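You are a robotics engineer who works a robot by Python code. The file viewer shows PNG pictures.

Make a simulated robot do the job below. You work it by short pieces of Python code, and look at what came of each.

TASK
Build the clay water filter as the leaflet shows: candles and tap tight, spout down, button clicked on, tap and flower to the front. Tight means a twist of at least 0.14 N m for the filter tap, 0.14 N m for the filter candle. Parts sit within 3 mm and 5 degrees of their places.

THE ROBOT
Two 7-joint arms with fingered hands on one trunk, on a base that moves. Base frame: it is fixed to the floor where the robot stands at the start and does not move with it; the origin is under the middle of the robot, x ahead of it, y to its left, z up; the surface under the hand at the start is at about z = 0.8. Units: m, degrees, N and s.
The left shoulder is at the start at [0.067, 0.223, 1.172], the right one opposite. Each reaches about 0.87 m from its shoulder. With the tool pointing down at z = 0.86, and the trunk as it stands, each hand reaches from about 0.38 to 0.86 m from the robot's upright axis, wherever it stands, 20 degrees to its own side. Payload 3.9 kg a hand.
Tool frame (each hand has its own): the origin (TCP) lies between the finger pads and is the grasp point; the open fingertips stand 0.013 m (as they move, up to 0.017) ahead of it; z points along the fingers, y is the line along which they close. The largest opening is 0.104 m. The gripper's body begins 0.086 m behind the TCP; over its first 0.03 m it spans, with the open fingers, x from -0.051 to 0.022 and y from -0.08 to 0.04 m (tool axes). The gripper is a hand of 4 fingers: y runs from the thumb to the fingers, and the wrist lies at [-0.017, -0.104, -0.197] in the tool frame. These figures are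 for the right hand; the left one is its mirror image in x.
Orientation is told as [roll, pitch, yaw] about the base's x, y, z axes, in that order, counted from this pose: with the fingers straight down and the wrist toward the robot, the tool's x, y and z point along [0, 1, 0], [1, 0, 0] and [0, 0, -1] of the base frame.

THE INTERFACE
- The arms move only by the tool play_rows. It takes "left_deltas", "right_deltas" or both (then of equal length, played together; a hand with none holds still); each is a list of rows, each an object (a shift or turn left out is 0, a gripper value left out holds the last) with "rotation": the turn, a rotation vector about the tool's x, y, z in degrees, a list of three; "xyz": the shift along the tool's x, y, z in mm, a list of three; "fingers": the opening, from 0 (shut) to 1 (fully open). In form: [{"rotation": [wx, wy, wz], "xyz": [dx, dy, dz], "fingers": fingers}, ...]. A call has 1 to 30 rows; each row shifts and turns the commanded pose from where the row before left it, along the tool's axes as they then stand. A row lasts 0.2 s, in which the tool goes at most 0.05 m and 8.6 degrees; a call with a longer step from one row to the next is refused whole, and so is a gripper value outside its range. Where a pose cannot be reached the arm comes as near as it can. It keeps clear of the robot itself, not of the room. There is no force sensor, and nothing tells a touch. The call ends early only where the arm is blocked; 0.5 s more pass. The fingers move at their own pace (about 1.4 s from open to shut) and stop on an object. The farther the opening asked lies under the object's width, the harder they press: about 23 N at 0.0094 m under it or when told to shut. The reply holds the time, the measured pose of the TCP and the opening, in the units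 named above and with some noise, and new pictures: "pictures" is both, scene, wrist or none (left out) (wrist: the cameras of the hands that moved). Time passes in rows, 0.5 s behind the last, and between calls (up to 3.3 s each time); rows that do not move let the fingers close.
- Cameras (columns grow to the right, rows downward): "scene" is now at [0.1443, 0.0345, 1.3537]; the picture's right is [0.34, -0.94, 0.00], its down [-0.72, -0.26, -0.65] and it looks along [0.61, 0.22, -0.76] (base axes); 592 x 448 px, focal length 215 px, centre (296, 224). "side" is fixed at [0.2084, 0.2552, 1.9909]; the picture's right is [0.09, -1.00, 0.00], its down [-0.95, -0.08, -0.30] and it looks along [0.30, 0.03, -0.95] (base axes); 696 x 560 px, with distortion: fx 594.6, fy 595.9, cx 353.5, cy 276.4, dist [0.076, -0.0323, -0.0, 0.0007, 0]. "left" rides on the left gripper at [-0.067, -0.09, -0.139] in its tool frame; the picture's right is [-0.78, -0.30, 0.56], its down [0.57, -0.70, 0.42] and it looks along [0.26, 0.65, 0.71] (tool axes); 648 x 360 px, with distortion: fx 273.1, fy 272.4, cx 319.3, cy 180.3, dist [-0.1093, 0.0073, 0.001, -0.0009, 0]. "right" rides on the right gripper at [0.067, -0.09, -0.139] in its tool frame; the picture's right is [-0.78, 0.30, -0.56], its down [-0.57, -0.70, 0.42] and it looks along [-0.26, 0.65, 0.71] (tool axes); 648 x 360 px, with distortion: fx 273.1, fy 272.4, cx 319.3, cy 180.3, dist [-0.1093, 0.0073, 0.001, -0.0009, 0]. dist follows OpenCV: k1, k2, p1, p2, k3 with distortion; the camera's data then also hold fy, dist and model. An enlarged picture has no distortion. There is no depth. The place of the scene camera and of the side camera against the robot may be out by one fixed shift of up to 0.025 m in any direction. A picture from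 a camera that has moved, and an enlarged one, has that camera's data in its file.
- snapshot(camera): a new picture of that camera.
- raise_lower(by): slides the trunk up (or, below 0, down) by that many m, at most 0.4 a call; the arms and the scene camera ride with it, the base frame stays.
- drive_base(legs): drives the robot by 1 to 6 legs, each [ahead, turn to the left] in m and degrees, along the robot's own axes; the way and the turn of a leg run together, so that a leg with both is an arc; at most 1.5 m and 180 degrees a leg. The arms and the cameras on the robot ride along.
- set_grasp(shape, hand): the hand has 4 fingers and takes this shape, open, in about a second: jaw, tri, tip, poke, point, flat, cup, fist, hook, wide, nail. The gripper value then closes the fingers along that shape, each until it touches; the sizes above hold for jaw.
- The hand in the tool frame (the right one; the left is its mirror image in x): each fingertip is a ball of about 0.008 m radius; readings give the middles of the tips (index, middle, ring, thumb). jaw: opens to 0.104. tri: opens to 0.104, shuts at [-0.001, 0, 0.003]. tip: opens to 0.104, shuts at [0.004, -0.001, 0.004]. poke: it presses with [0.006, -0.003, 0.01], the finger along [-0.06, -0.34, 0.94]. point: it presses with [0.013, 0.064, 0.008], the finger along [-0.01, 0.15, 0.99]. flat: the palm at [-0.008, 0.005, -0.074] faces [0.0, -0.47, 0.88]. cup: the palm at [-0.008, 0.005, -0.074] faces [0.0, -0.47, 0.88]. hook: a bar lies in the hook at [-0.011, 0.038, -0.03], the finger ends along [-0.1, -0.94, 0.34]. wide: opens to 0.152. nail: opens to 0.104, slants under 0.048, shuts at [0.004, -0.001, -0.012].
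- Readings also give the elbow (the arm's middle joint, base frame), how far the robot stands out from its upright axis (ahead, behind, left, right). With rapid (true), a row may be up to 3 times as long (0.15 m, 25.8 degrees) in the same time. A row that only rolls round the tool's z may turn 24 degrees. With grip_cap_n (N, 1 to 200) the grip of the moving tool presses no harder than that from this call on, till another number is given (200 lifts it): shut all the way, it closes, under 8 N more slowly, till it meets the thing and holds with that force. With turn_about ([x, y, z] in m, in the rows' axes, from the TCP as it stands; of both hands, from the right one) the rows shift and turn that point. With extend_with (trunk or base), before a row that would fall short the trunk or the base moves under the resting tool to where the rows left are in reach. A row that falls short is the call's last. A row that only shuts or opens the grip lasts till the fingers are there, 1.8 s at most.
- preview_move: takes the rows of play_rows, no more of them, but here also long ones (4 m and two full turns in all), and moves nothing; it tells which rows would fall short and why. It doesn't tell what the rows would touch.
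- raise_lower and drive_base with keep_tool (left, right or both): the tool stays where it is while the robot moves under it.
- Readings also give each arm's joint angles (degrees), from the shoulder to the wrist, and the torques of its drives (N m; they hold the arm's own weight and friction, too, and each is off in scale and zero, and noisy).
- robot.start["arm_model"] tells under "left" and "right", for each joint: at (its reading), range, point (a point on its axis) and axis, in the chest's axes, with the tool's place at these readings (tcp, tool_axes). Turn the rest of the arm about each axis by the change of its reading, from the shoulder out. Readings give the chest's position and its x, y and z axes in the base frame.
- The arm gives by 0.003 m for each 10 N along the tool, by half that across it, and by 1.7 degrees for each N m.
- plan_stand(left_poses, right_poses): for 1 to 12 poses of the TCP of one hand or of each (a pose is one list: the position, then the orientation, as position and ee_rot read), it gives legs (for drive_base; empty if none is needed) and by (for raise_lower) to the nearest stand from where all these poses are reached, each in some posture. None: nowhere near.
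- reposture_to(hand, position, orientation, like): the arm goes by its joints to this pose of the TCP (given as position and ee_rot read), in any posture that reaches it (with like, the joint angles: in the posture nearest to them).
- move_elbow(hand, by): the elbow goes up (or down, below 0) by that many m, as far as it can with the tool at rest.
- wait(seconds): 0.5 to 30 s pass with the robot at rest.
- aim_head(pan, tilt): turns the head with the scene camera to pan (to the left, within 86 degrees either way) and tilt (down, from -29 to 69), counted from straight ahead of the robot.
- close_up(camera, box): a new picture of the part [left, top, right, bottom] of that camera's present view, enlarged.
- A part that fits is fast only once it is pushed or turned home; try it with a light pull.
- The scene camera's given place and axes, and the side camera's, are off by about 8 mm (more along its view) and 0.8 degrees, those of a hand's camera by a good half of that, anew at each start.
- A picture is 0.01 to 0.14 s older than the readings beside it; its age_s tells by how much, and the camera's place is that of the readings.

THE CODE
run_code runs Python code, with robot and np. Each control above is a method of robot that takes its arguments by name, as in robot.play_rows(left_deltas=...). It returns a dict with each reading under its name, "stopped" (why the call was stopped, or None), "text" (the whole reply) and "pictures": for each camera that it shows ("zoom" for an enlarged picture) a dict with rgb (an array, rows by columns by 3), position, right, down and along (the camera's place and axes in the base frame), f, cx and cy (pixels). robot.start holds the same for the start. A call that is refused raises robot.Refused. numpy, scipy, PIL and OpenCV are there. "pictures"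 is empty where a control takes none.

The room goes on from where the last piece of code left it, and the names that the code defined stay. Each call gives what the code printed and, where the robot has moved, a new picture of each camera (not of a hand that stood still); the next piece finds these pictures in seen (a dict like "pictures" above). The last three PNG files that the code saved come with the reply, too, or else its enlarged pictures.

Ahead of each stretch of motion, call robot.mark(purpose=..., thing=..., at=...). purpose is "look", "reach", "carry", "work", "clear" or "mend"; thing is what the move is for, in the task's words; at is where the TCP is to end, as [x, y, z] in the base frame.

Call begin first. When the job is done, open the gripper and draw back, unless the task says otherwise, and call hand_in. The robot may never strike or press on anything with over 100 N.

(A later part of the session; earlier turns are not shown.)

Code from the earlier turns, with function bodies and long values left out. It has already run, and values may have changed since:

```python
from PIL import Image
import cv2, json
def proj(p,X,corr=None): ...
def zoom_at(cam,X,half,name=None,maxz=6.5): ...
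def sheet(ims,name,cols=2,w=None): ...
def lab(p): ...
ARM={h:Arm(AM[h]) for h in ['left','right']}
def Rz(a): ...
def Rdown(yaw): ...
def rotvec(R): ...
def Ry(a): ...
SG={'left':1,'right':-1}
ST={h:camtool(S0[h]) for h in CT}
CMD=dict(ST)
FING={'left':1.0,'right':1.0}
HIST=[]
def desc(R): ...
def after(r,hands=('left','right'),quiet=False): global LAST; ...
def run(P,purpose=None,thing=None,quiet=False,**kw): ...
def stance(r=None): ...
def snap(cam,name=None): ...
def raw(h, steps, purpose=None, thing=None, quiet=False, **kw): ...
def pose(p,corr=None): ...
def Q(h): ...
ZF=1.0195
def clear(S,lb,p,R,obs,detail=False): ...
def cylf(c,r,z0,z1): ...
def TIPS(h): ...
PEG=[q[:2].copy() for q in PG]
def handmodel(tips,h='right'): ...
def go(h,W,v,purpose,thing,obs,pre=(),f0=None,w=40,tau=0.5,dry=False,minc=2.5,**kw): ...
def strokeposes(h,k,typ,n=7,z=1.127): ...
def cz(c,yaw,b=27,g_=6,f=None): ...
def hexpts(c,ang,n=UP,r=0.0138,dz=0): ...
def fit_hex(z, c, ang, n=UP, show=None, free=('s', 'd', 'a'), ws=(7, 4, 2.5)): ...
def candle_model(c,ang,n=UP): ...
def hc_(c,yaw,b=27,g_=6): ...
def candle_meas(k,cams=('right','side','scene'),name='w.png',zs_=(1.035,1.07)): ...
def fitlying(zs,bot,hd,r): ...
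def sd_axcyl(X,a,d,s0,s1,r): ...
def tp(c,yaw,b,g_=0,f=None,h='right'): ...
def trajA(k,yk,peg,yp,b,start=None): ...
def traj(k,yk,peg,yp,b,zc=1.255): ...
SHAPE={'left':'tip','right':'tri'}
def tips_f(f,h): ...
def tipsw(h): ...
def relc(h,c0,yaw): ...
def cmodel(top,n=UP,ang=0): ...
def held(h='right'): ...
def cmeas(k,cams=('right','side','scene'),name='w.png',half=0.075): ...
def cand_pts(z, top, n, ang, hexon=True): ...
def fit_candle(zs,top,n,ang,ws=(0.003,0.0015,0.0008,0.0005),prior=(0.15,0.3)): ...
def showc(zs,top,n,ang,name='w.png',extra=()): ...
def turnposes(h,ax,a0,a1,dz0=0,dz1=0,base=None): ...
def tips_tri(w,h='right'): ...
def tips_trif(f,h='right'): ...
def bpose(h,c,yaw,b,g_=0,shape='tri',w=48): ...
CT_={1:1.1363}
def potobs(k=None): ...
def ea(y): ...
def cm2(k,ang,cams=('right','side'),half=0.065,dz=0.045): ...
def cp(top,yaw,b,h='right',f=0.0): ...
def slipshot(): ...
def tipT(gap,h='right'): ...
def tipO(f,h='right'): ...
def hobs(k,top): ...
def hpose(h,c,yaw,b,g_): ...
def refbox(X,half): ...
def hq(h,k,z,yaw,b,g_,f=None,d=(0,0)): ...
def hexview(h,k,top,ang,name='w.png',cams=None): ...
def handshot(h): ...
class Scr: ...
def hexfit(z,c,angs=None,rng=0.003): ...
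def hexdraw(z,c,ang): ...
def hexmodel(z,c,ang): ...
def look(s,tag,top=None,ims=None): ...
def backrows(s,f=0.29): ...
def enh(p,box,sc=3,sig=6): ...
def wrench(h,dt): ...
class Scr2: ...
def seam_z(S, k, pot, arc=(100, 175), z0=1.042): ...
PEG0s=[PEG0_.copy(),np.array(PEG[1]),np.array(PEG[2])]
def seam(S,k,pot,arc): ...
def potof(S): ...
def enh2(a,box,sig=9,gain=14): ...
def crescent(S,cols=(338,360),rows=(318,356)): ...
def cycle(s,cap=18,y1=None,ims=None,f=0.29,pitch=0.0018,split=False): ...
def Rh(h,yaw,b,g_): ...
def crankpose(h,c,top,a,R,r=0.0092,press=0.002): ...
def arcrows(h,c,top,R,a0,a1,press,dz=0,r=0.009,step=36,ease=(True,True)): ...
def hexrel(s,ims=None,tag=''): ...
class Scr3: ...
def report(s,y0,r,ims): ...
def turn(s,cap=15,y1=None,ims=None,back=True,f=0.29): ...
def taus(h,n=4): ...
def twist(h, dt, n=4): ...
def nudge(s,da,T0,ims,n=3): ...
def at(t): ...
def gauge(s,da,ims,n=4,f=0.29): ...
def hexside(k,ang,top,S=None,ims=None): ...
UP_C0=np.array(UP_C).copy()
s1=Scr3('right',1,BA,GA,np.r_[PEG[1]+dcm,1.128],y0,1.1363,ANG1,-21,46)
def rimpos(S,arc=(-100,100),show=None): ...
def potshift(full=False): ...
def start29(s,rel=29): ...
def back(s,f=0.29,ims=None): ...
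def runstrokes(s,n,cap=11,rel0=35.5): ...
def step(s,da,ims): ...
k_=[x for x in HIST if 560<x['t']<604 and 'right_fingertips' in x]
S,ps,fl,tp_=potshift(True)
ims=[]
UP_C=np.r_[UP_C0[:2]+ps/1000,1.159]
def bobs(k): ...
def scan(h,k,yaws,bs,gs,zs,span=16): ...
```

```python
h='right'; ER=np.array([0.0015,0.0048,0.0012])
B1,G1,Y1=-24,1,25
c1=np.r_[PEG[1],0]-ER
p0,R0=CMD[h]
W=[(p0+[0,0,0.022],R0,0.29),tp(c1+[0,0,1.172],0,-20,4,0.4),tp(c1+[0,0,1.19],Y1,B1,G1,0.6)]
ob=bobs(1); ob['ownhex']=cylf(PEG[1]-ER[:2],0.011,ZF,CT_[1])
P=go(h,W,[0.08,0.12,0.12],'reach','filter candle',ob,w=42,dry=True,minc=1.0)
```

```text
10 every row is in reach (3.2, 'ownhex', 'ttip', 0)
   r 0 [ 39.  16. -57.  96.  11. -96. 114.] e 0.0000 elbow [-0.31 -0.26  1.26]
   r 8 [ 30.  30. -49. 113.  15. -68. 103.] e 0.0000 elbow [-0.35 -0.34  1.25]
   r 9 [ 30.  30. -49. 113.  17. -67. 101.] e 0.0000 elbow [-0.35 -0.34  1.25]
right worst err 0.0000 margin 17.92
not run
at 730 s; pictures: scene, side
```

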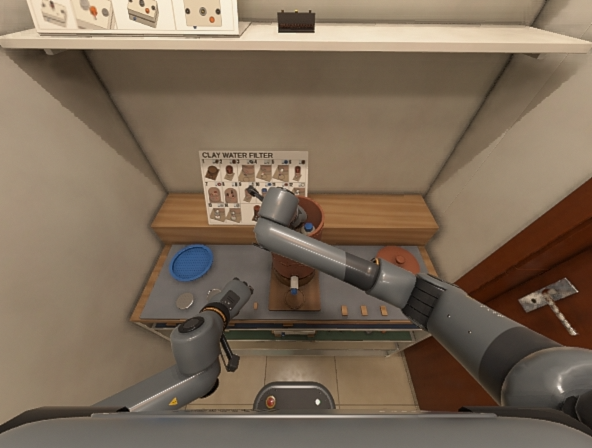

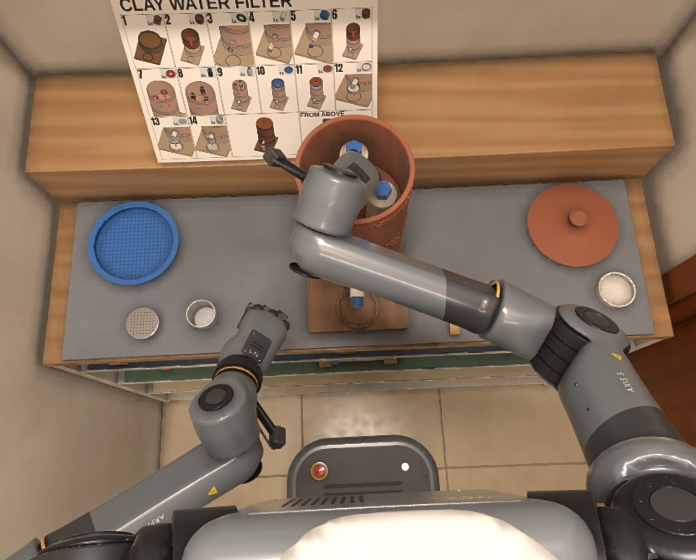

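```python
run(P,'reach','filter candle')
r=robot.set_grasp(shape='tri',hand='right'); SHAPE['right']='tri'; FING['right']=1.0; after(r,['right'])
print(TIPS('right').round(1).tolist())
ER=ST[h][0]-CMD[h][0]; print(ER)
ims=[Image.fromarray(zoom_at('side',np.r_[PEG[1],1.15],0.09)['rgb']),Image.fromarray(snap('right')['rgb'])]; sheet(ims,'w.png')
```

```text
t 732.7 stopped None chest z 1.4675
   right joints allow a turn about the tool's z of [90.0, -360.0]
  right [-0.0178  0.0424  1.193 ] z [ 0.079  0.653 -0.753] y [ 0.941 -0.299 -0.16 ] open 0.0632 | err mm [2.  5.4 1.6] deg [-0.11 -0.05 -0.23]
     q [30.9, 31.2, -50.0, 113.3, 16.9, -67.0, 102.8] elbow [-0.342 -0.338  1.259] tau [13.71, 1.57, 6.88, 7.01, -1.44, 0.5, 0.03]
t 733.6 stopped None chest z 1.4675
  right [-0.0177  0.0423  1.1928] z [ 0.08   0.654 -0.753] y [ 0.94  -0.3   -0.161] open 0.1028 | err mm [2.2 5.2 1.4] deg [-0.09 -0.03 -0.32]
     q [30.8, 31.2, -50.0, 113.3, 16.8, -67.0, 102.8] elbow [-0.342 -0.338  1.259] tau [14.5, 0.48, 6.95, 6.23, -1.47, 0.57, 0.1]
[[12.2, 57.9, 2.8], [-11.1, 54.8, 5.1], [-29.8, -7.0, -54.3], [-0.7, -59.1, 1.1]]
[0.0022 0.0052 0.0014]
at 734 s; pictures: scene, right, side, w.png
```

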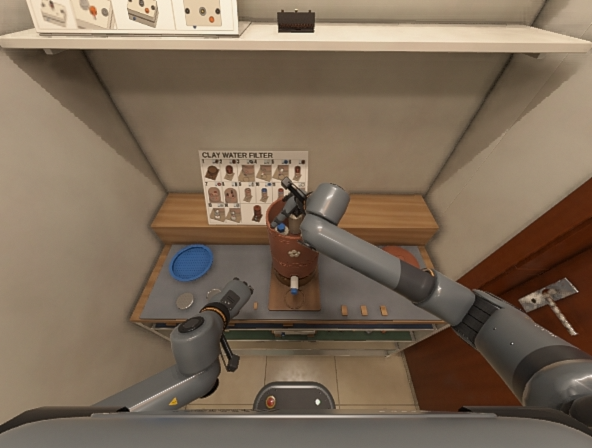

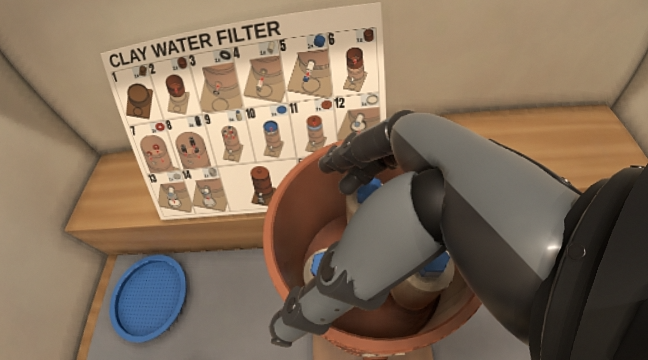

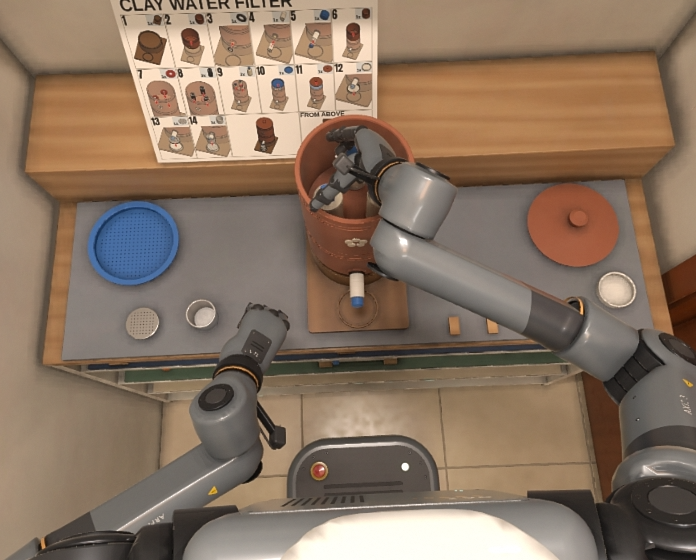

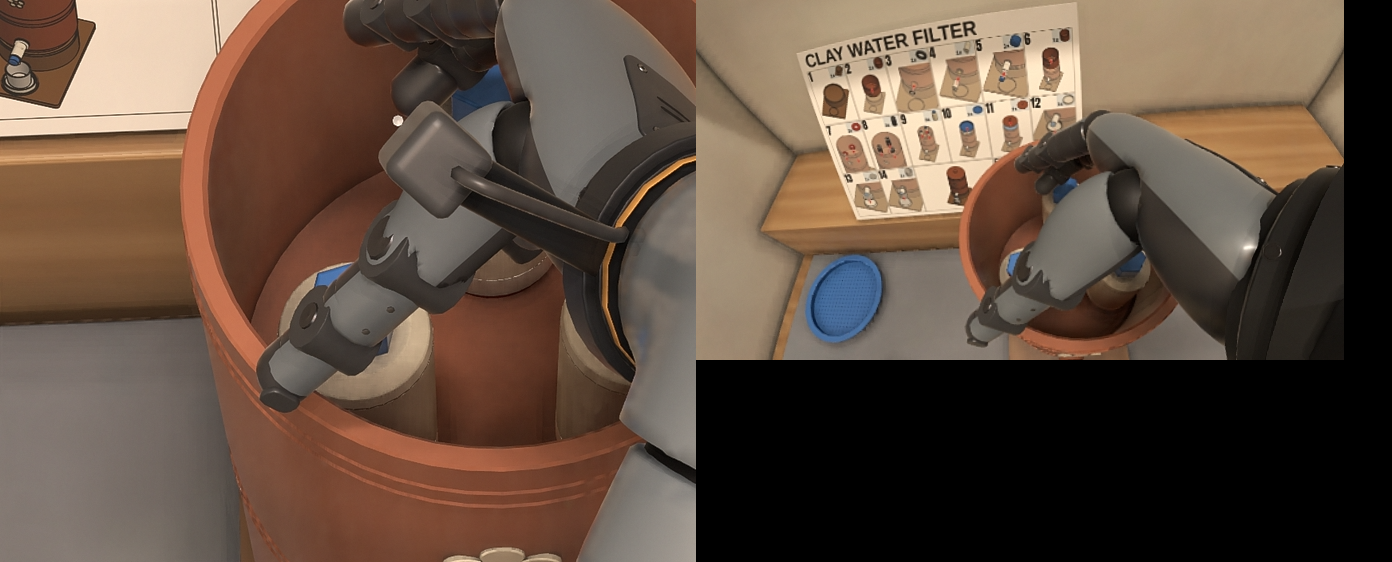

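```python
for w_ in W: print(w_[0],desc(w_[1]),w_[2])
print(desc(P['right'][-1][1]),desc(CMD['right'][1]))
print(desc(bpose('right',np.array([0,0,1.1]),25,-24,1)[1]), desc(hpose('right',np.array([0,0,1.1]),25,-24,1)[1]))
print(desc(Rdown(25)),desc(Rdown(25)@Ry(-24)), SG)
```

```text
[-0.022   0.0335  1.1463] z [ 0.073  0.315 -0.946] y [ 0.727 -0.666 -0.165] 0.29
[-0.0205  0.037   1.1735] z [ 0.267  0.559 -0.785] y [ 0.733 -0.647 -0.211] 0.4
[-0.0198  0.037   1.1914] z [ 0.076  0.655 -0.752] y [ 0.942 -0.295 -0.162] 0.6
z [ 0.076  0.655 -0.752] y [ 0.942 -0.295 -0.162] z [ 0.076  0.655 -0.752] y [ 0.942 -0.295 -0.162]
z [ 0.076  0.655 -0.752] y [ 0.942 -0.295 -0.162] z [ 0.093  0.649 -0.755] y [ 0.848 -0.449 -0.282]
z [-0.067  0.317 -0.946] y [ 0.941 -0.296 -0.165] z [-0.196 -0.077 -0.978] y [ 0.941 -0.296 -0.165] {'left': 1, 'right': -1}
at 734 s; pictures: none, as the robot has not moved
```

```python
R0=np.array([[0,1,0],[1,0,0],[0,0,-1.]]); print(desc(Rdown(25)),desc(s1.pose(43.6)[1]))
GUARD={k:np.array(globals()[k]).copy() for k in ('R0','OB','RB','UP_C0','TM')}
def guard():
    for k,v in GUARD.items(): assert np.allclose(globals()[k],v),k
ER=np.array([0.002,0.005,0.0014]); c1=np.r_[PEG[1],0]-ER
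def shifted(ob,er): return {k:(lambda X,f=f:f(X+er)) for k,f in ob.items()}
ob=shifted(bobs(1),ER)
W=[tp(c1+[0,0,1.183],12,-26,3,0.55),tp(c1+[0,0,1.165],Y1,B1,G1,0.48),tp(c1+[0,0,1.124],Y1,B1,G1,0.48)]
P=go(h,W,[0.06,0.06,0.07],'reach','filter candle',ob,w=40,dry=True)
for q in P[h]: print(q[0].round(4),desc(q[1]),round(q[2],2))
```

```text
z [ 0.  0. -1.] y [0.906 0.423 0.   ] z [-0.283  0.157 -0.946] y [ 0.84   0.516 -0.165]
12 every row is in reach (6.5, 'wall', 'iDIP', 9)
   r 0 [ 31.  32. -50. 113.  18. -66. 101.] e 0.0000 elbow [-0.34 -0.34  1.26]
   r 8 [ 44.  40. -59. 104.  48. -49.  51.] e 0.0000 elbow [-0.3  -0.36  1.32]
   r 11 [ 43.  39. -60. 101.  46. -46.  51.] e 0.0000 elbow [-0.3  -0.36  1.31]
right worst err 0.0000 margin 30.95
not run
[-0.0199  0.0371  1.1911] z [ 0.064  0.648 -0.759] y [ 0.95  -0.273 -0.153] 0.98
[-0.0199  0.0372  1.1902] z [ 0.032  0.625 -0.78 ] y [ 0.969 -0.212 -0.13 ] 0.92
[-0.0199  0.0374  1.1889] z [-0.015  0.584 -0.811] y [ 0.989 -0.111 -0.098] 0.83
[-0.0199  0.0376  1.1874] z [-0.058  0.534 -0.844] y [ 0.998  0.    -0.069] 0.73
[-0.0199  0.0379  1.1856] z [-0.095  0.478 -0.873] y [ 0.993  0.113 -0.046] 0.64
[-0.0199  0.0381  1.1811] z [-0.126  0.429 -0.895] y [ 0.973  0.23  -0.027] 0.56
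[-0.0199  0.0382  1.1729] z [-0.151  0.393 -0.907] y [ 0.941  0.339 -0.01 ] 0.51
[-0.0199  0.0383  1.1615] z [-0.166  0.375 -0.912] y [0.914 0.405 0.   ] 0.49
[-0.0199  0.0384  1.1488] z [-0.17   0.369 -0.914] y [0.905 0.425 0.003] 0.48
[-0.0199  0.0384  1.1365] z [-0.17   0.369 -0.914] y [0.905 0.425 0.003] 0.48
[-0.0199  0.0384  1.1286] z [-0.17   0.369 -0.914] y [0.905 0.425 0.003] 0.48
[-0.0199  0.0384  1.1258] z [-0.17   0.369 -0.914] y [0.905 0.425 0.003] 0.48
at 734 s; pictures: scene, side
```

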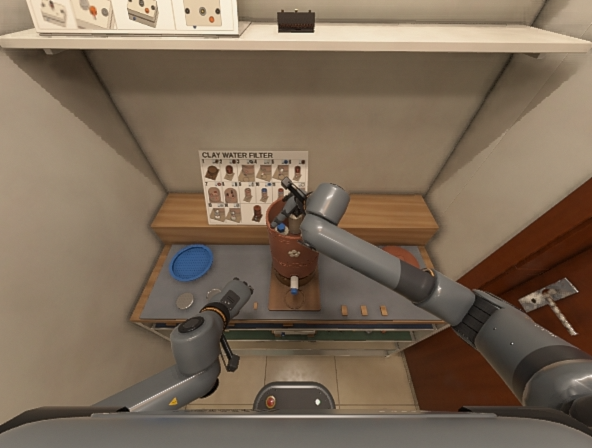

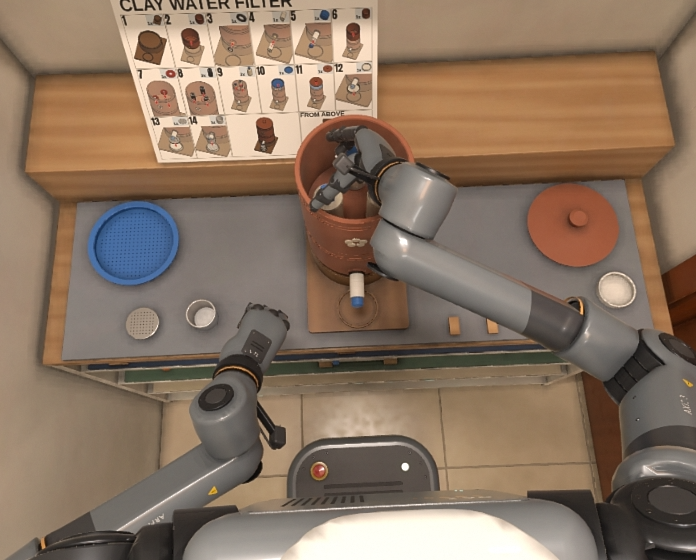

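```python
P={h:[(q[0],q[1],0.48) for q in P[h]]}
run(P,'reach','filter candle'); guard()
print(TIPS(h).round(1).tolist()); relc(h,np.r_[PEG[1],1.1015],Y1)
def hexhand(h,k,ims=None):
    z=zoom_at(h,np.r_[PEG[k],CT_[k]],0.03); cc,an,sc_,x=hexfit(z,np.r_[PEG[k],CT_[k]]); R,t=pose(z); d=cc-t; c=t+d*(CT_[k]+0.001-t[2])/d[2]
    if ims is not None: ims.append(hexdraw(z,cc,an))
    return c,an,sc_
ims=[]; c,an,sc_=hexhand(h,1,ims); print('hand',c,an,sc_); relc(h,np.r_[c[:2],1.1015],Y1)
print('side',hexside(1,0,CT_[1],ims=ims)); print(potshift(True)[1:])
ims.append(Image.fromarray(zoom_at('side',np.r_[PEG[1],1.13],0.07)['rgb'])); sheet(ims,'w.png')
```

```text
t 736.4 stopped None chest z 1.4667
   right joints allow a turn about the tool's z of [150.0, -110.0]
  right [-0.018   0.0431  1.1264] z [-0.169  0.369 -0.914] y [0.908 0.419 0.002] open 0.0495 | err mm [1.9 4.7 0.7] deg [-0.06  0.04 -0.37]
     q [42.8, 38.4, -59.7, 101.6, 45.9, -46.8, 51.0] elbow [-0.304 -0.355  1.31 ] tau [16.65, 2.37, 8.25, 5.68, -1.17, 0.6, 0.05]
[[9.9, 32.8, 4.0], [-10.7, 32.7, 4.0], [-29.8, -7.0, -54.3], [-0.7, -33.0, 2.3]]
    i along 33.4 across 9.3 up 25.4  radial 34.6
    m along 33.2 across -9.5 up 17.0  radial 34.5
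    r along -6.8 across -50.5 up 62.4  radial 50.9
    t along -32.5 across -0.8 up 22.5  radial 32.5
hand [-0.0181  0.0431  1.1317] 41.62429490512939 0.7058851915666329
    i along 32.9 across 10.5 up 25.4  radial 34.6
    m along 32.8 across -8.4 up 17.0  radial 33.8
    r along -7.2 across -49.3 up 62.4  radial 49.9
    t along -32.9 across 0.3 up 22.5  radial 32.9
side (array([-0.0186,  0.0442,  1.1307]), np.float64(47.60100892256288))
(array([0.1124, 0.391 ]), (-4.9, -0.2, 0.97), (0.6, 1.8, 1.0))
at 736 s; pictures: scene, right, side, w.png
```

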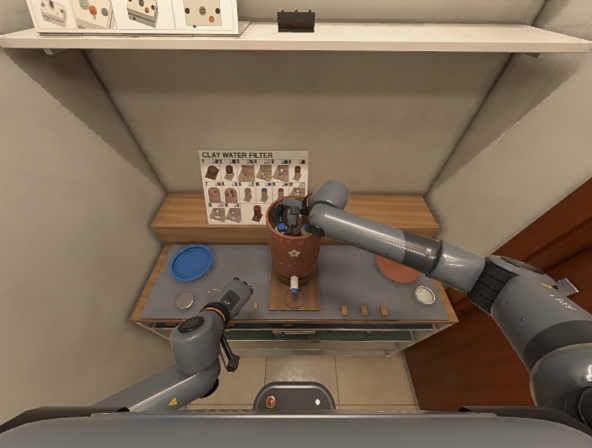

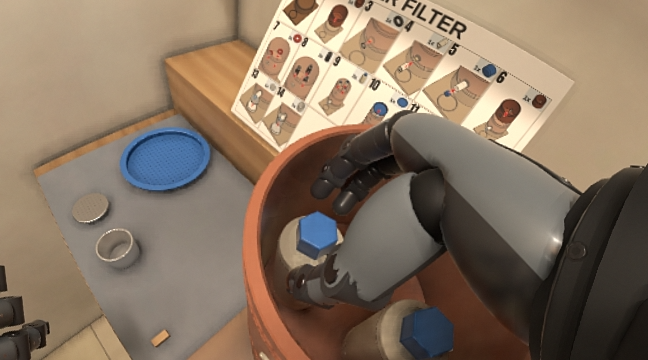

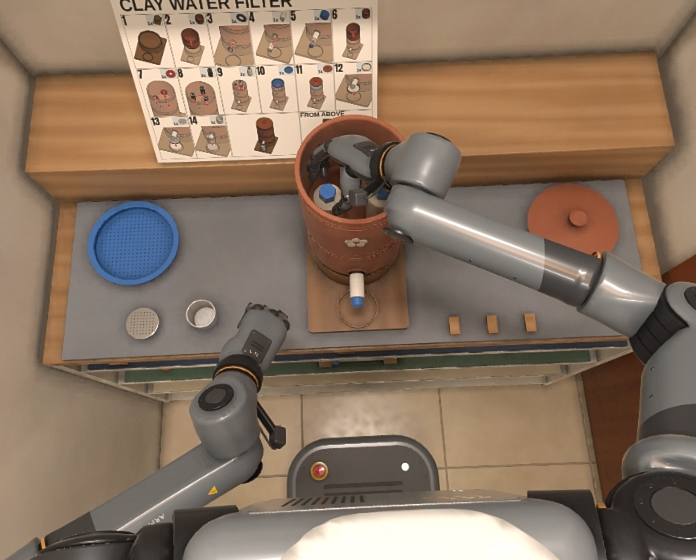

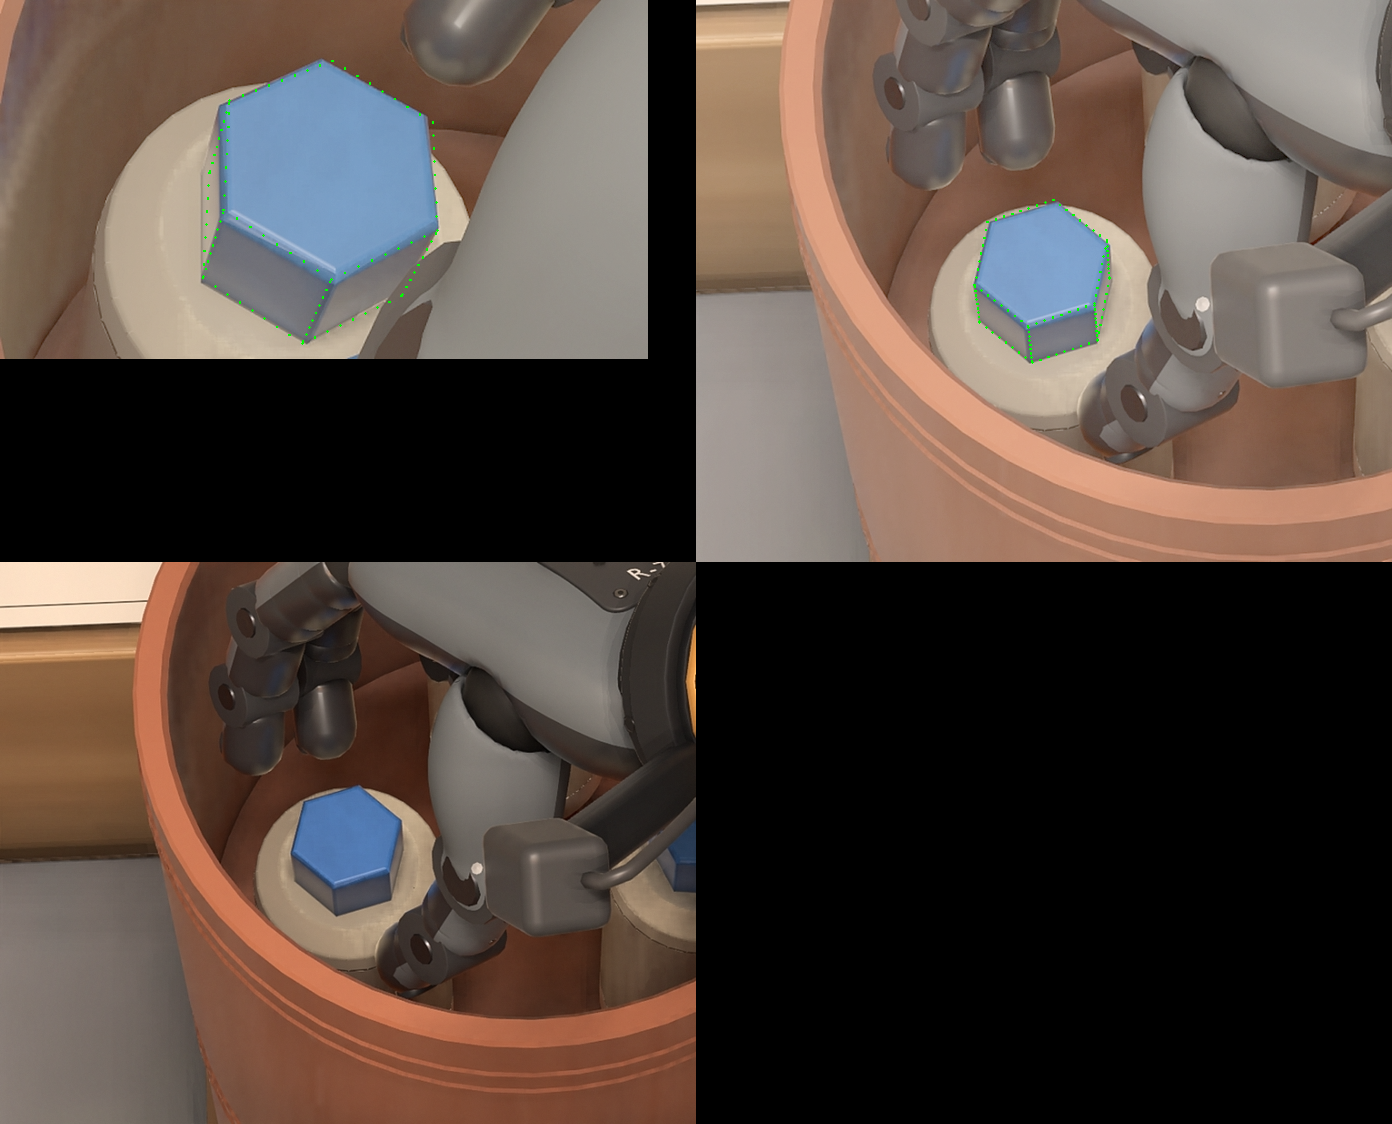

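```python
e1,e2=ea(Y1); c1=c1-0.0006*e1-0.0003*e2; Z1=1.1012
r=raw(h,[(*tp(c1+[0,0,1.120],Y1,B1,G1)[:2],0.52)]+[tp(c1+[0,0,z],Y1,B1,G1) for z in (1.112,1.105,Z1)],'reach','filter candle',quiet=True)
relc(h,np.r_[PEG[1],1.1015],Y1); print(potshift(True)[1:],(ST[h][0]-CMD[h][0])*1000)
TU=taus(h,3); print(TU.mean(0).round(2))
def hexang(k,n=3,ims=None):
    A=[hexside(k,0,CT_[k],ims=ims if i==0 else None) for i in range(n)]; return np.mean([a[0] for a in A],0),[round(float(a[1]),1) for a in A]
ims=[]; print(hexang(1,ims=ims)); ZA=zoom_at('side',np.r_[PEG[1],CT_[1]-0.008],0.03,maxz=8)
sheet(ims+[Image.fromarray(snap(h)['rgb'])],'w.png')
```

```text
i along 34.1 across 10.1 up 3.3  radial 35.5
    m along 33.5 across -9.6 up -5.4  radial 34.8
    r along -8.5 across -50.4 up 40.1  radial 51.2
    t along -36.3 across 0.4 up -0.7  radial 36.3
(array([0.1017, 0.3892]), (-4.9, -0.1, 0.97), (0.6, 1.8, 1.0)) [0.7176 4.4551 1.0234]
[16.61  1.92  7.97  5.3  -1.08  0.62  0.03]
(array([-0.0188,  0.0446,  1.1307]), [46.8, 49.5, 49.4])
at 739 s; pictures: scene, right, side, w.png
```

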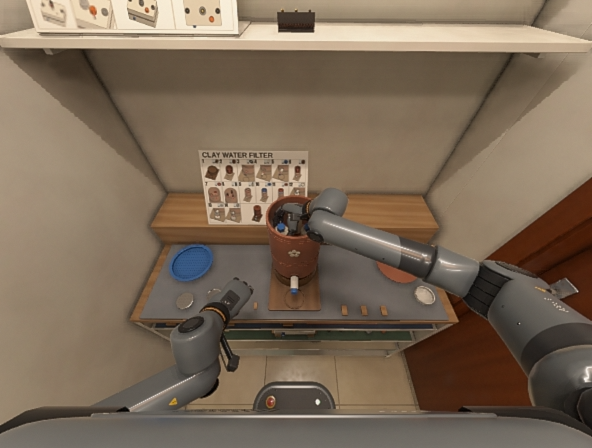

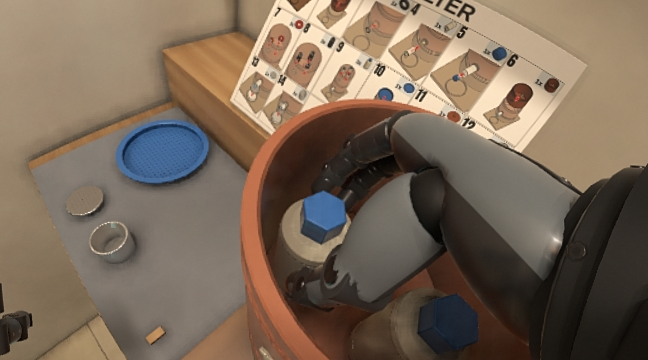

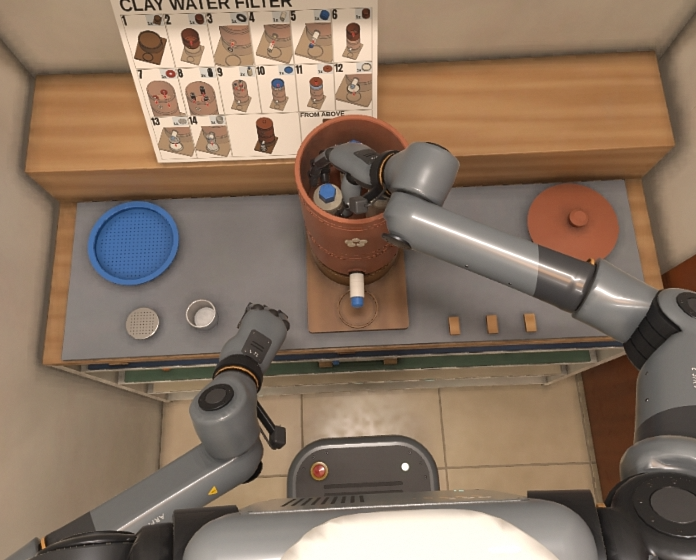

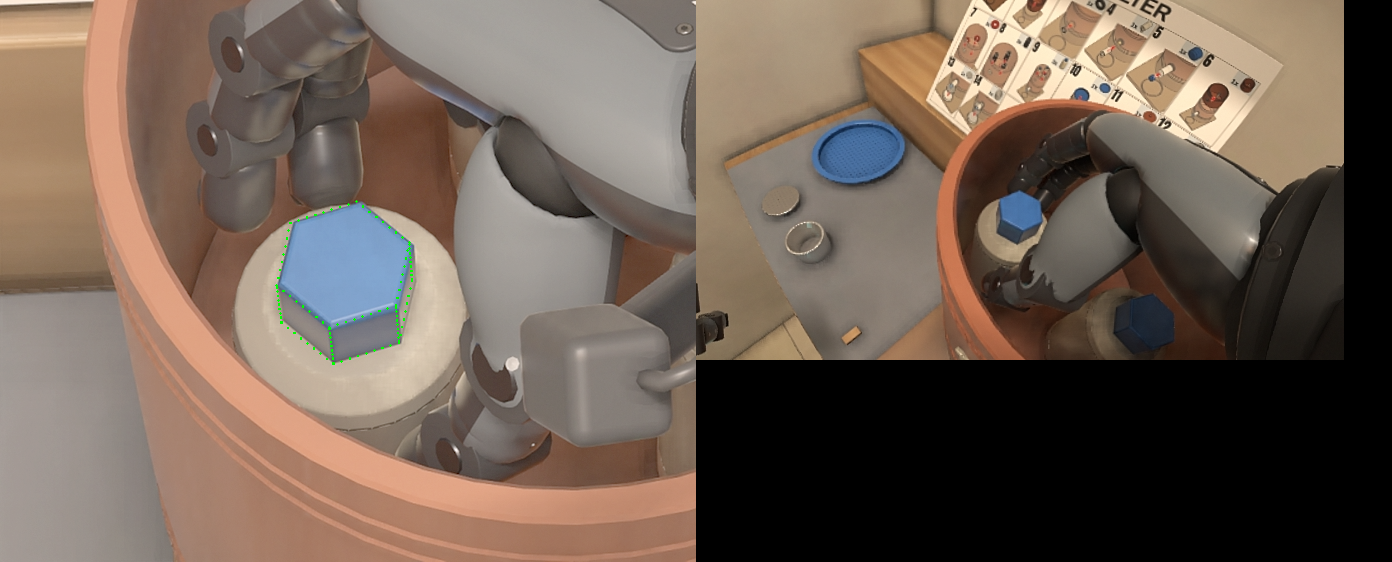

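```python
def rect(z,c,R=0.019,n=190):
    g=np.linspace(-R,R,n); U,V=np.meshgrid(-g,-g,indexing='ij'); X=np.c_[c[0]+U.ravel(),c[1]+V.ravel(),np.full(n*n,c[2])]; p=proj(z,X).astype(np.float32).reshape(n,n,2)
    L=lab(z).astype(np.float32); return cv2.remap(L,p[...,0],p[...,1],cv2.INTER_LINEAR)
def hexrot(za,zb,k):
    c=np.r_[PEG[k],CT_[k]]; A,B=[cv2.GaussianBlur(rect(z,c)[...,2],(0,0),2) for z in (za,zb)]; M=np.eye(2,3,dtype=np.float32); n=A.shape[0]
    msk=(np.hypot(*np.meshgrid(np.arange(n)-n/2,np.arange(n)-n/2))<n*0.45).astype(np.uint8)
    cc,M=cv2.findTransformECC(A,B,M,cv2.MOTION_EUCLIDEAN,(3,100,1e-6),msk,1); ce=np.array([n/2,n/2]); d=(M[:,:2]@ce+M[:,2]-ce)*0.2
    return round(-float(np.degrees(np.arctan2(M[1,0],M[0,0]))),2),np.array([-d[1],-d[0]]).round(2),round(cc,3)
def zhex(k): return zoom_at('side',np.r_[PEG[k],CT_[k]-0.008],0.03,maxz=8)
def tw(h,dt,tm,n):
    a=ARM[h]; pp,RR,J,P_=a.jac(Q(h)); Jv=J[:3]+np.cross(J[3:].T,RR@tm).T; A=np.c_[Jv.T,J[5]]
    sd=np.array([0.6,0.6,0.45,0.5,0.12,0.12,0.07]); Aw=A/sd[:,None]; C=np.linalg.inv(Aw.T@Aw); x=C@Aw.T@(np.array(dt)/sd)
    return (Rz(stance()[2])@x[:3]).round(1).tolist(),round(float(x[3]),3),round(float(np.sqrt(C[3,3]*2/n)),3)
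def state(h,k,y,n=2,tag=''):
    T=taus(h,n).mean(0); tm=ST[h][1].T@(np.r_[PEG[k],tipsw(h)[[0,1,3],2].mean()]-ST[h][0]); z=zhex(k); S,ps,fl,tp_=potshift(True); Tp=TIPS(h)
    print(tag,'yaw %.1f'%y,'hex',hexrot(ZA,z,k),'pot',ps.round(2),fl,tp_,'\n    tw',tw(h,T-TU.mean(0),tm,n+1),'tau',T.round(2),'\n    tips',Tp[[0,1,3]].round(1).tolist(),'err',((ST[h][0]-CMD[h][0])*1000).round(1),rotvec(ST[h][1]@CMD[h][1].T).round(2))
    return z,T
print(hexrot(ZA,zhex(1),1))
cc1=c1+[0,0,Z1]+0.0005*e1
r=raw(h,[(*tp(cc1,Y1,B1,G1)[:2],0.0),(None,None,None)]+[tp(cc1-[0,0,0.0005*i],Y1-3*i,B1,G1) for i in (1,2)],'work','filter candle',quiet=True,grip_cap_n=20)
z,T=state(h,1,Y1-6); sheet([Image.fromarray(z['rgb']),Image.fromarray(snap(h)['rgb'])],'w.png')
```

```text
(-0.02, array([ 0., -0.]), 1.0)
 yaw 19.0 hex (-0.38, array([0.1 , 0.03]), 0.993) pot [0.16 0.43] (-5.2, -0.2, 0.96) (0.3, 1.8, 1.0) 
    tw ([1.2, 1.1, -1.7], -0.224, 0.075) tau [16.2   1.75  7.54  4.89 -1.14  0.54  0.2 ] 
    tips [[8.8, 26.4, 3.9], [-11.1, 25.9, 4.2], [-1.9, -29.8, 2.8]] err [0.5 5.6 1. ] [-0.06  0.11  0.2 ]
at 742 s; pictures: scene, right, side, w.png
```

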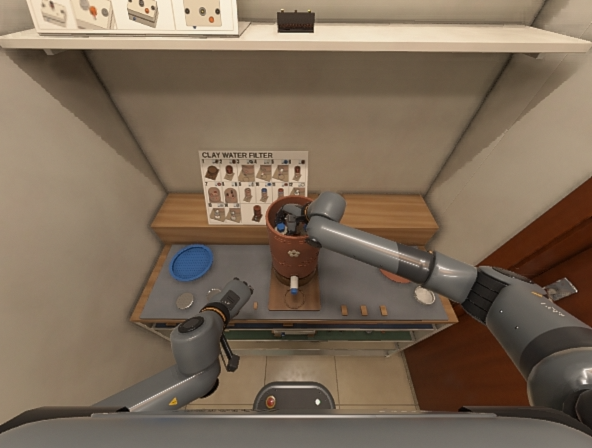

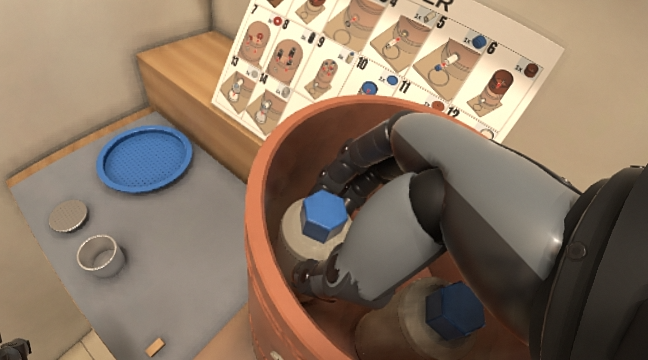

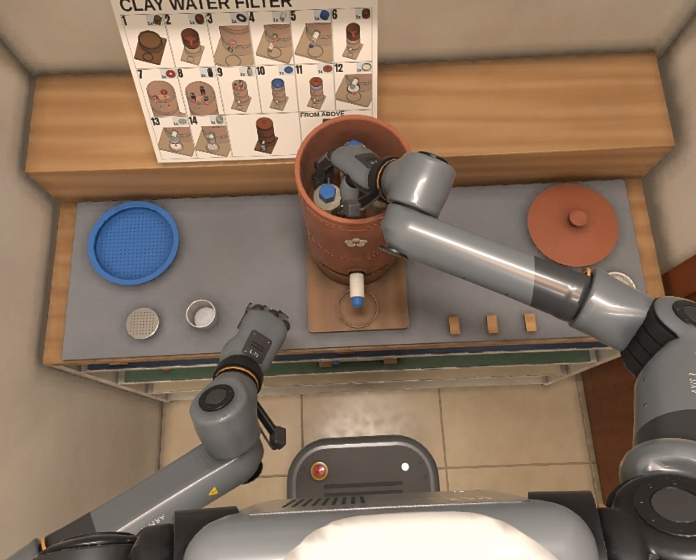

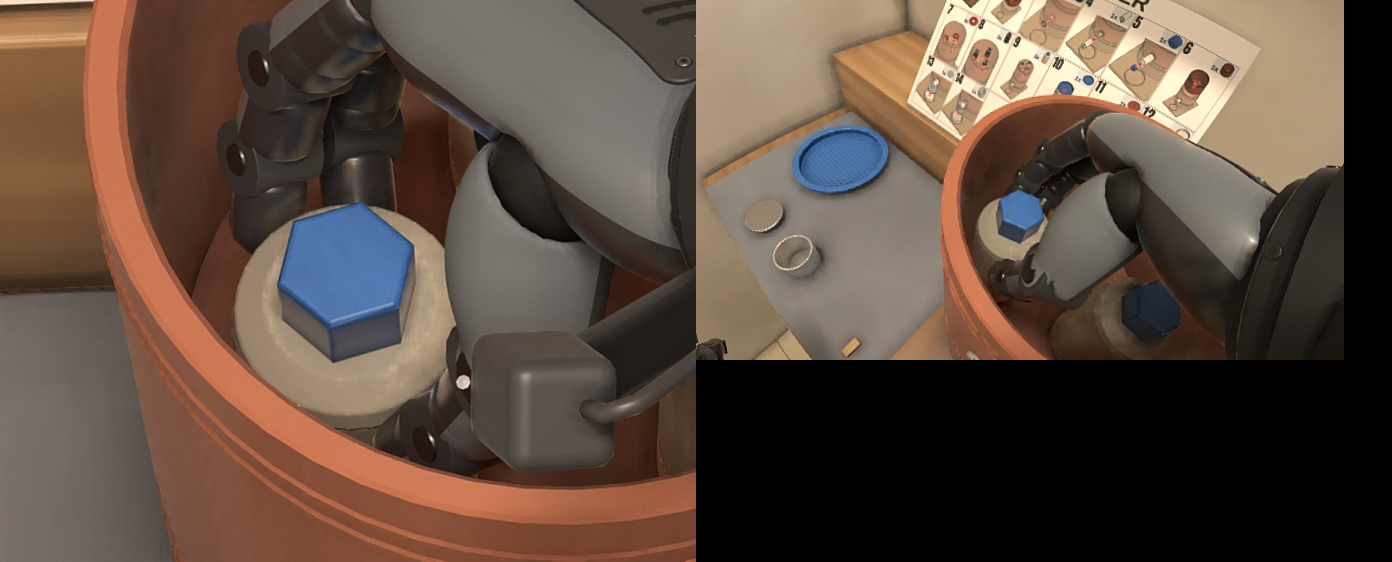

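```python
r=raw(h,[tp(cc1-[0,0,0.001+0.0004*i],Y1-6-2*i,B1,G1) for i in (1,2)],'work','filter candle',quiet=True)
z,T=state(h,1,Y1-10)
```

```text
yaw 15.0 hex (-0.51, array([0.69, 0.65]), 0.993) pot [0.43 0.85] (-9.6, -1.0, 0.94) (-0.1, 1.7, 1.0) 
    tw ([0.9, 1.9, -2.5], -0.452, 0.075) tau [15.04  1.09  6.97  5.21 -1.14  0.46  0.38] 
    tips [[8.8, 26.4, 3.9], [-11.2, 26.0, 2.5], [-2.2, -28.8, 1.8]] err [1.4 5.  0.7] [0.19 0.   0.34]
at 744 s; pictures: scene, right, side, 1971_zoom.png, 1972_zoom.png, 1973_zoom.png
```

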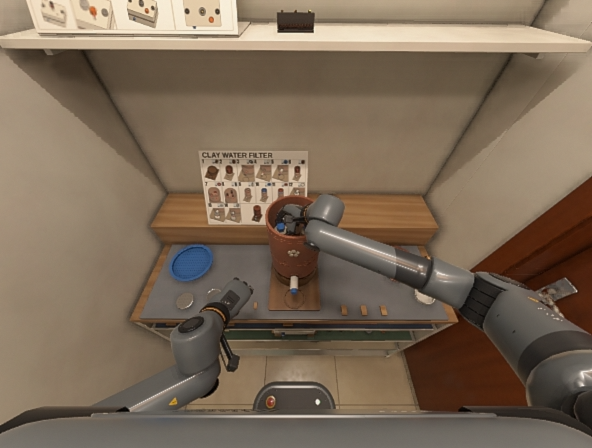

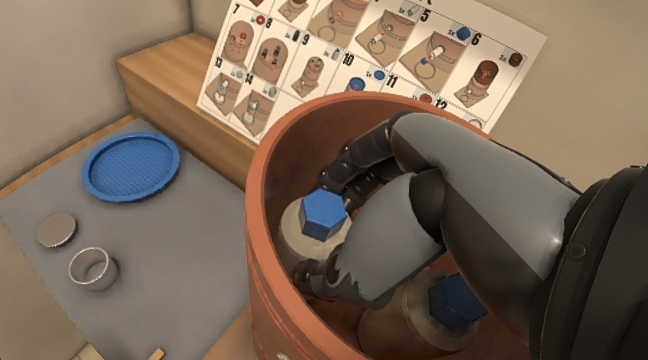

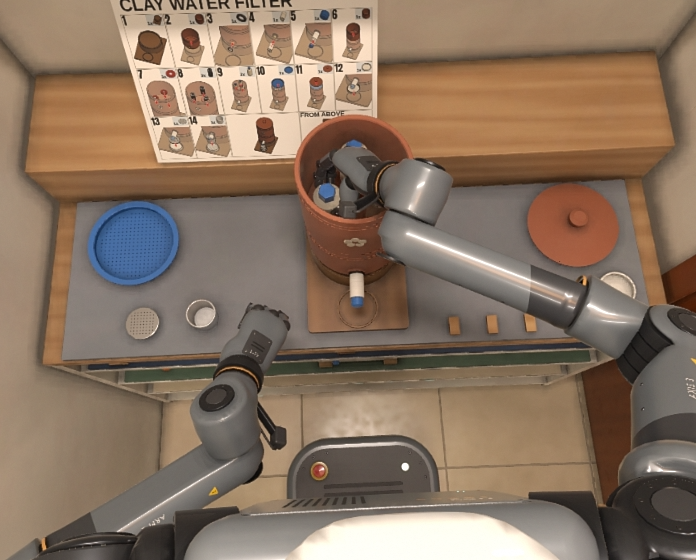

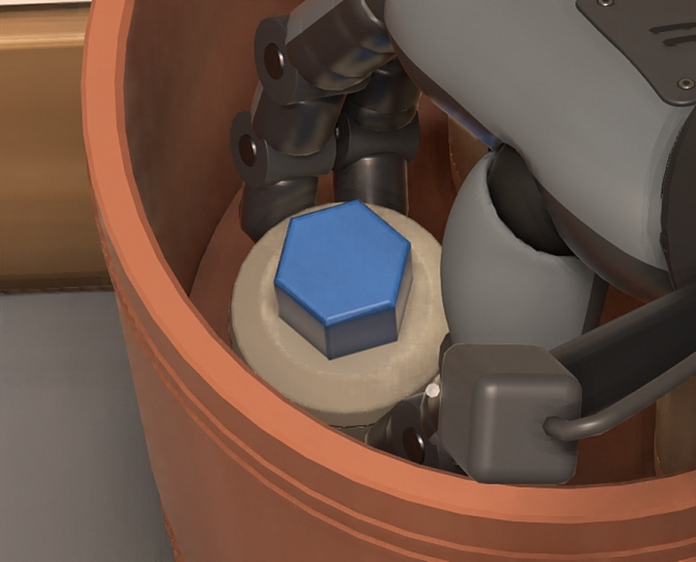

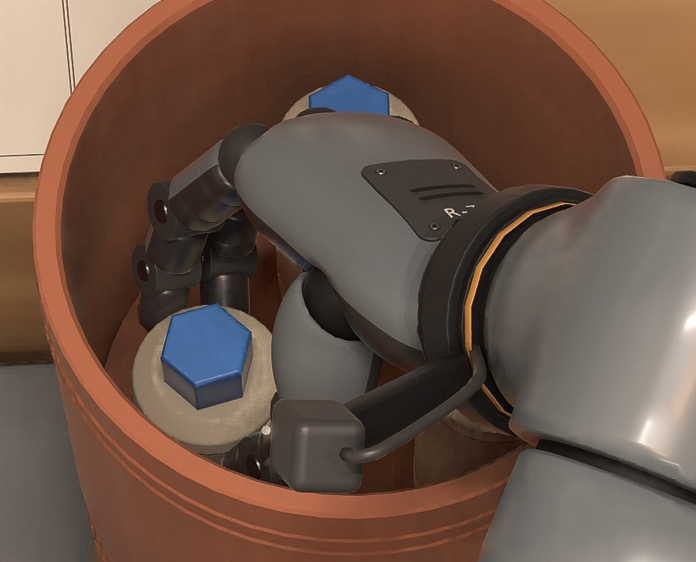

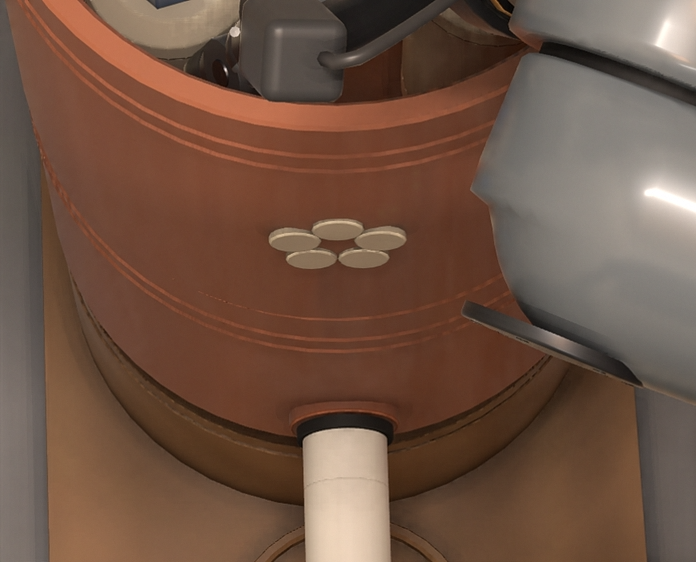

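```python
TL=T.copy()
r=raw(h,[(None,None,0.50)],'clear','filter candle',quiet=True); T2=taus(h,2).mean(0)
tm=ST[h][1].T@(np.r_[PEG[1],1.10]-ST[h][0]); print(tw(h,TL-T2,tm,3)); S,ps,fl,tp_=potshift(True); print(ps,fl,tp_,hexrot(ZA,zhex(1),1))
def setpot(ps,fl):
    global UP_C
    yw=(fl[0]/3.3+ps[1])/92   # rad, CCW positive
    UP_C=np.r_[UP_C0[:2]+ps/1000,1.159]; return np.degrees(yw)
print('pot yaw',setpot(ps,fl))
ims=[]
for k in (1,2): print(k,hexang(k,ims=ims))
PEG[1]=np.array([-0.0183,0.0447]); PEG[0]=np.array([0.0554,-0.001]); PEG[2]=np.array([-0.0213,-0.0419])
B0,G0_,Y0=31,0,110
ER=np.array([0.0015,0.0048,0.001]); c0=np.r_[PEG[0],0]-ER; ob=shifted(potobs(None),ER); ob.pop('body1'); ob.pop('body0')
pa,Ra=CMD[h]
W=[(pa+[0,0,0.04],Ra,None),tp(np.array([-0.004,0.024,1.170]),40,-12,0),tp(np.array([0.030,0.000,1.176]),85,16,0),tp(c0+[0,0,1.160],Y0,B0,G0_),tp(c0+[0,0,1.125],Y0,B0,G0_)]
P=go(h,W,[0.09,0.12,0.12,0.1,0.07],'reach','filter candle',ob,w=42,dry=True); guard()
```

```text
([1.5, 1.7, -2.5], -0.394, 0.075)
[0.4151 0.8187] (-9.6, -1.0, 0.94) (-0.2, 1.7, 1.0) (-0.66, array([0.71, 0.58]), 0.996)
pot yaw -1.301881274257263
1 (array([-0.0179,  0.045 ,  1.1307]), [45.8, 47.6, 45.6])
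2 (array([-0.0246, -0.0453,  1.1365]), [54.0, 54.0, 54.0])
21 every row is in reach (3.9, 'wall', 'tIP', 18)
   r 0 [ 37.  35. -59. 101.  31. -49.  64.] e 0.0000 elbow [-0.32 -0.35  1.29]
   r 8 [ 57.  43. -63. 100.  64. -49.  13.] e 0.0000 elbow [-0.27 -0.36  1.38]
   r 16 [ 59.  43. -62.  90.  93. -45. -73.] e 0.0000 elbow [-0.26 -0.36  1.38]
   r 20 [ 56.  40. -61.  86.  94. -44. -81.] e 0.0000 elbow [-0.26 -0.35  1.37]
right worst err 0.0000 margin 39.12
not run
at 746 s; pictures: scene, right, side, 1987_zoom.png, 1988_zoom.png, 1989_zoom.png
```

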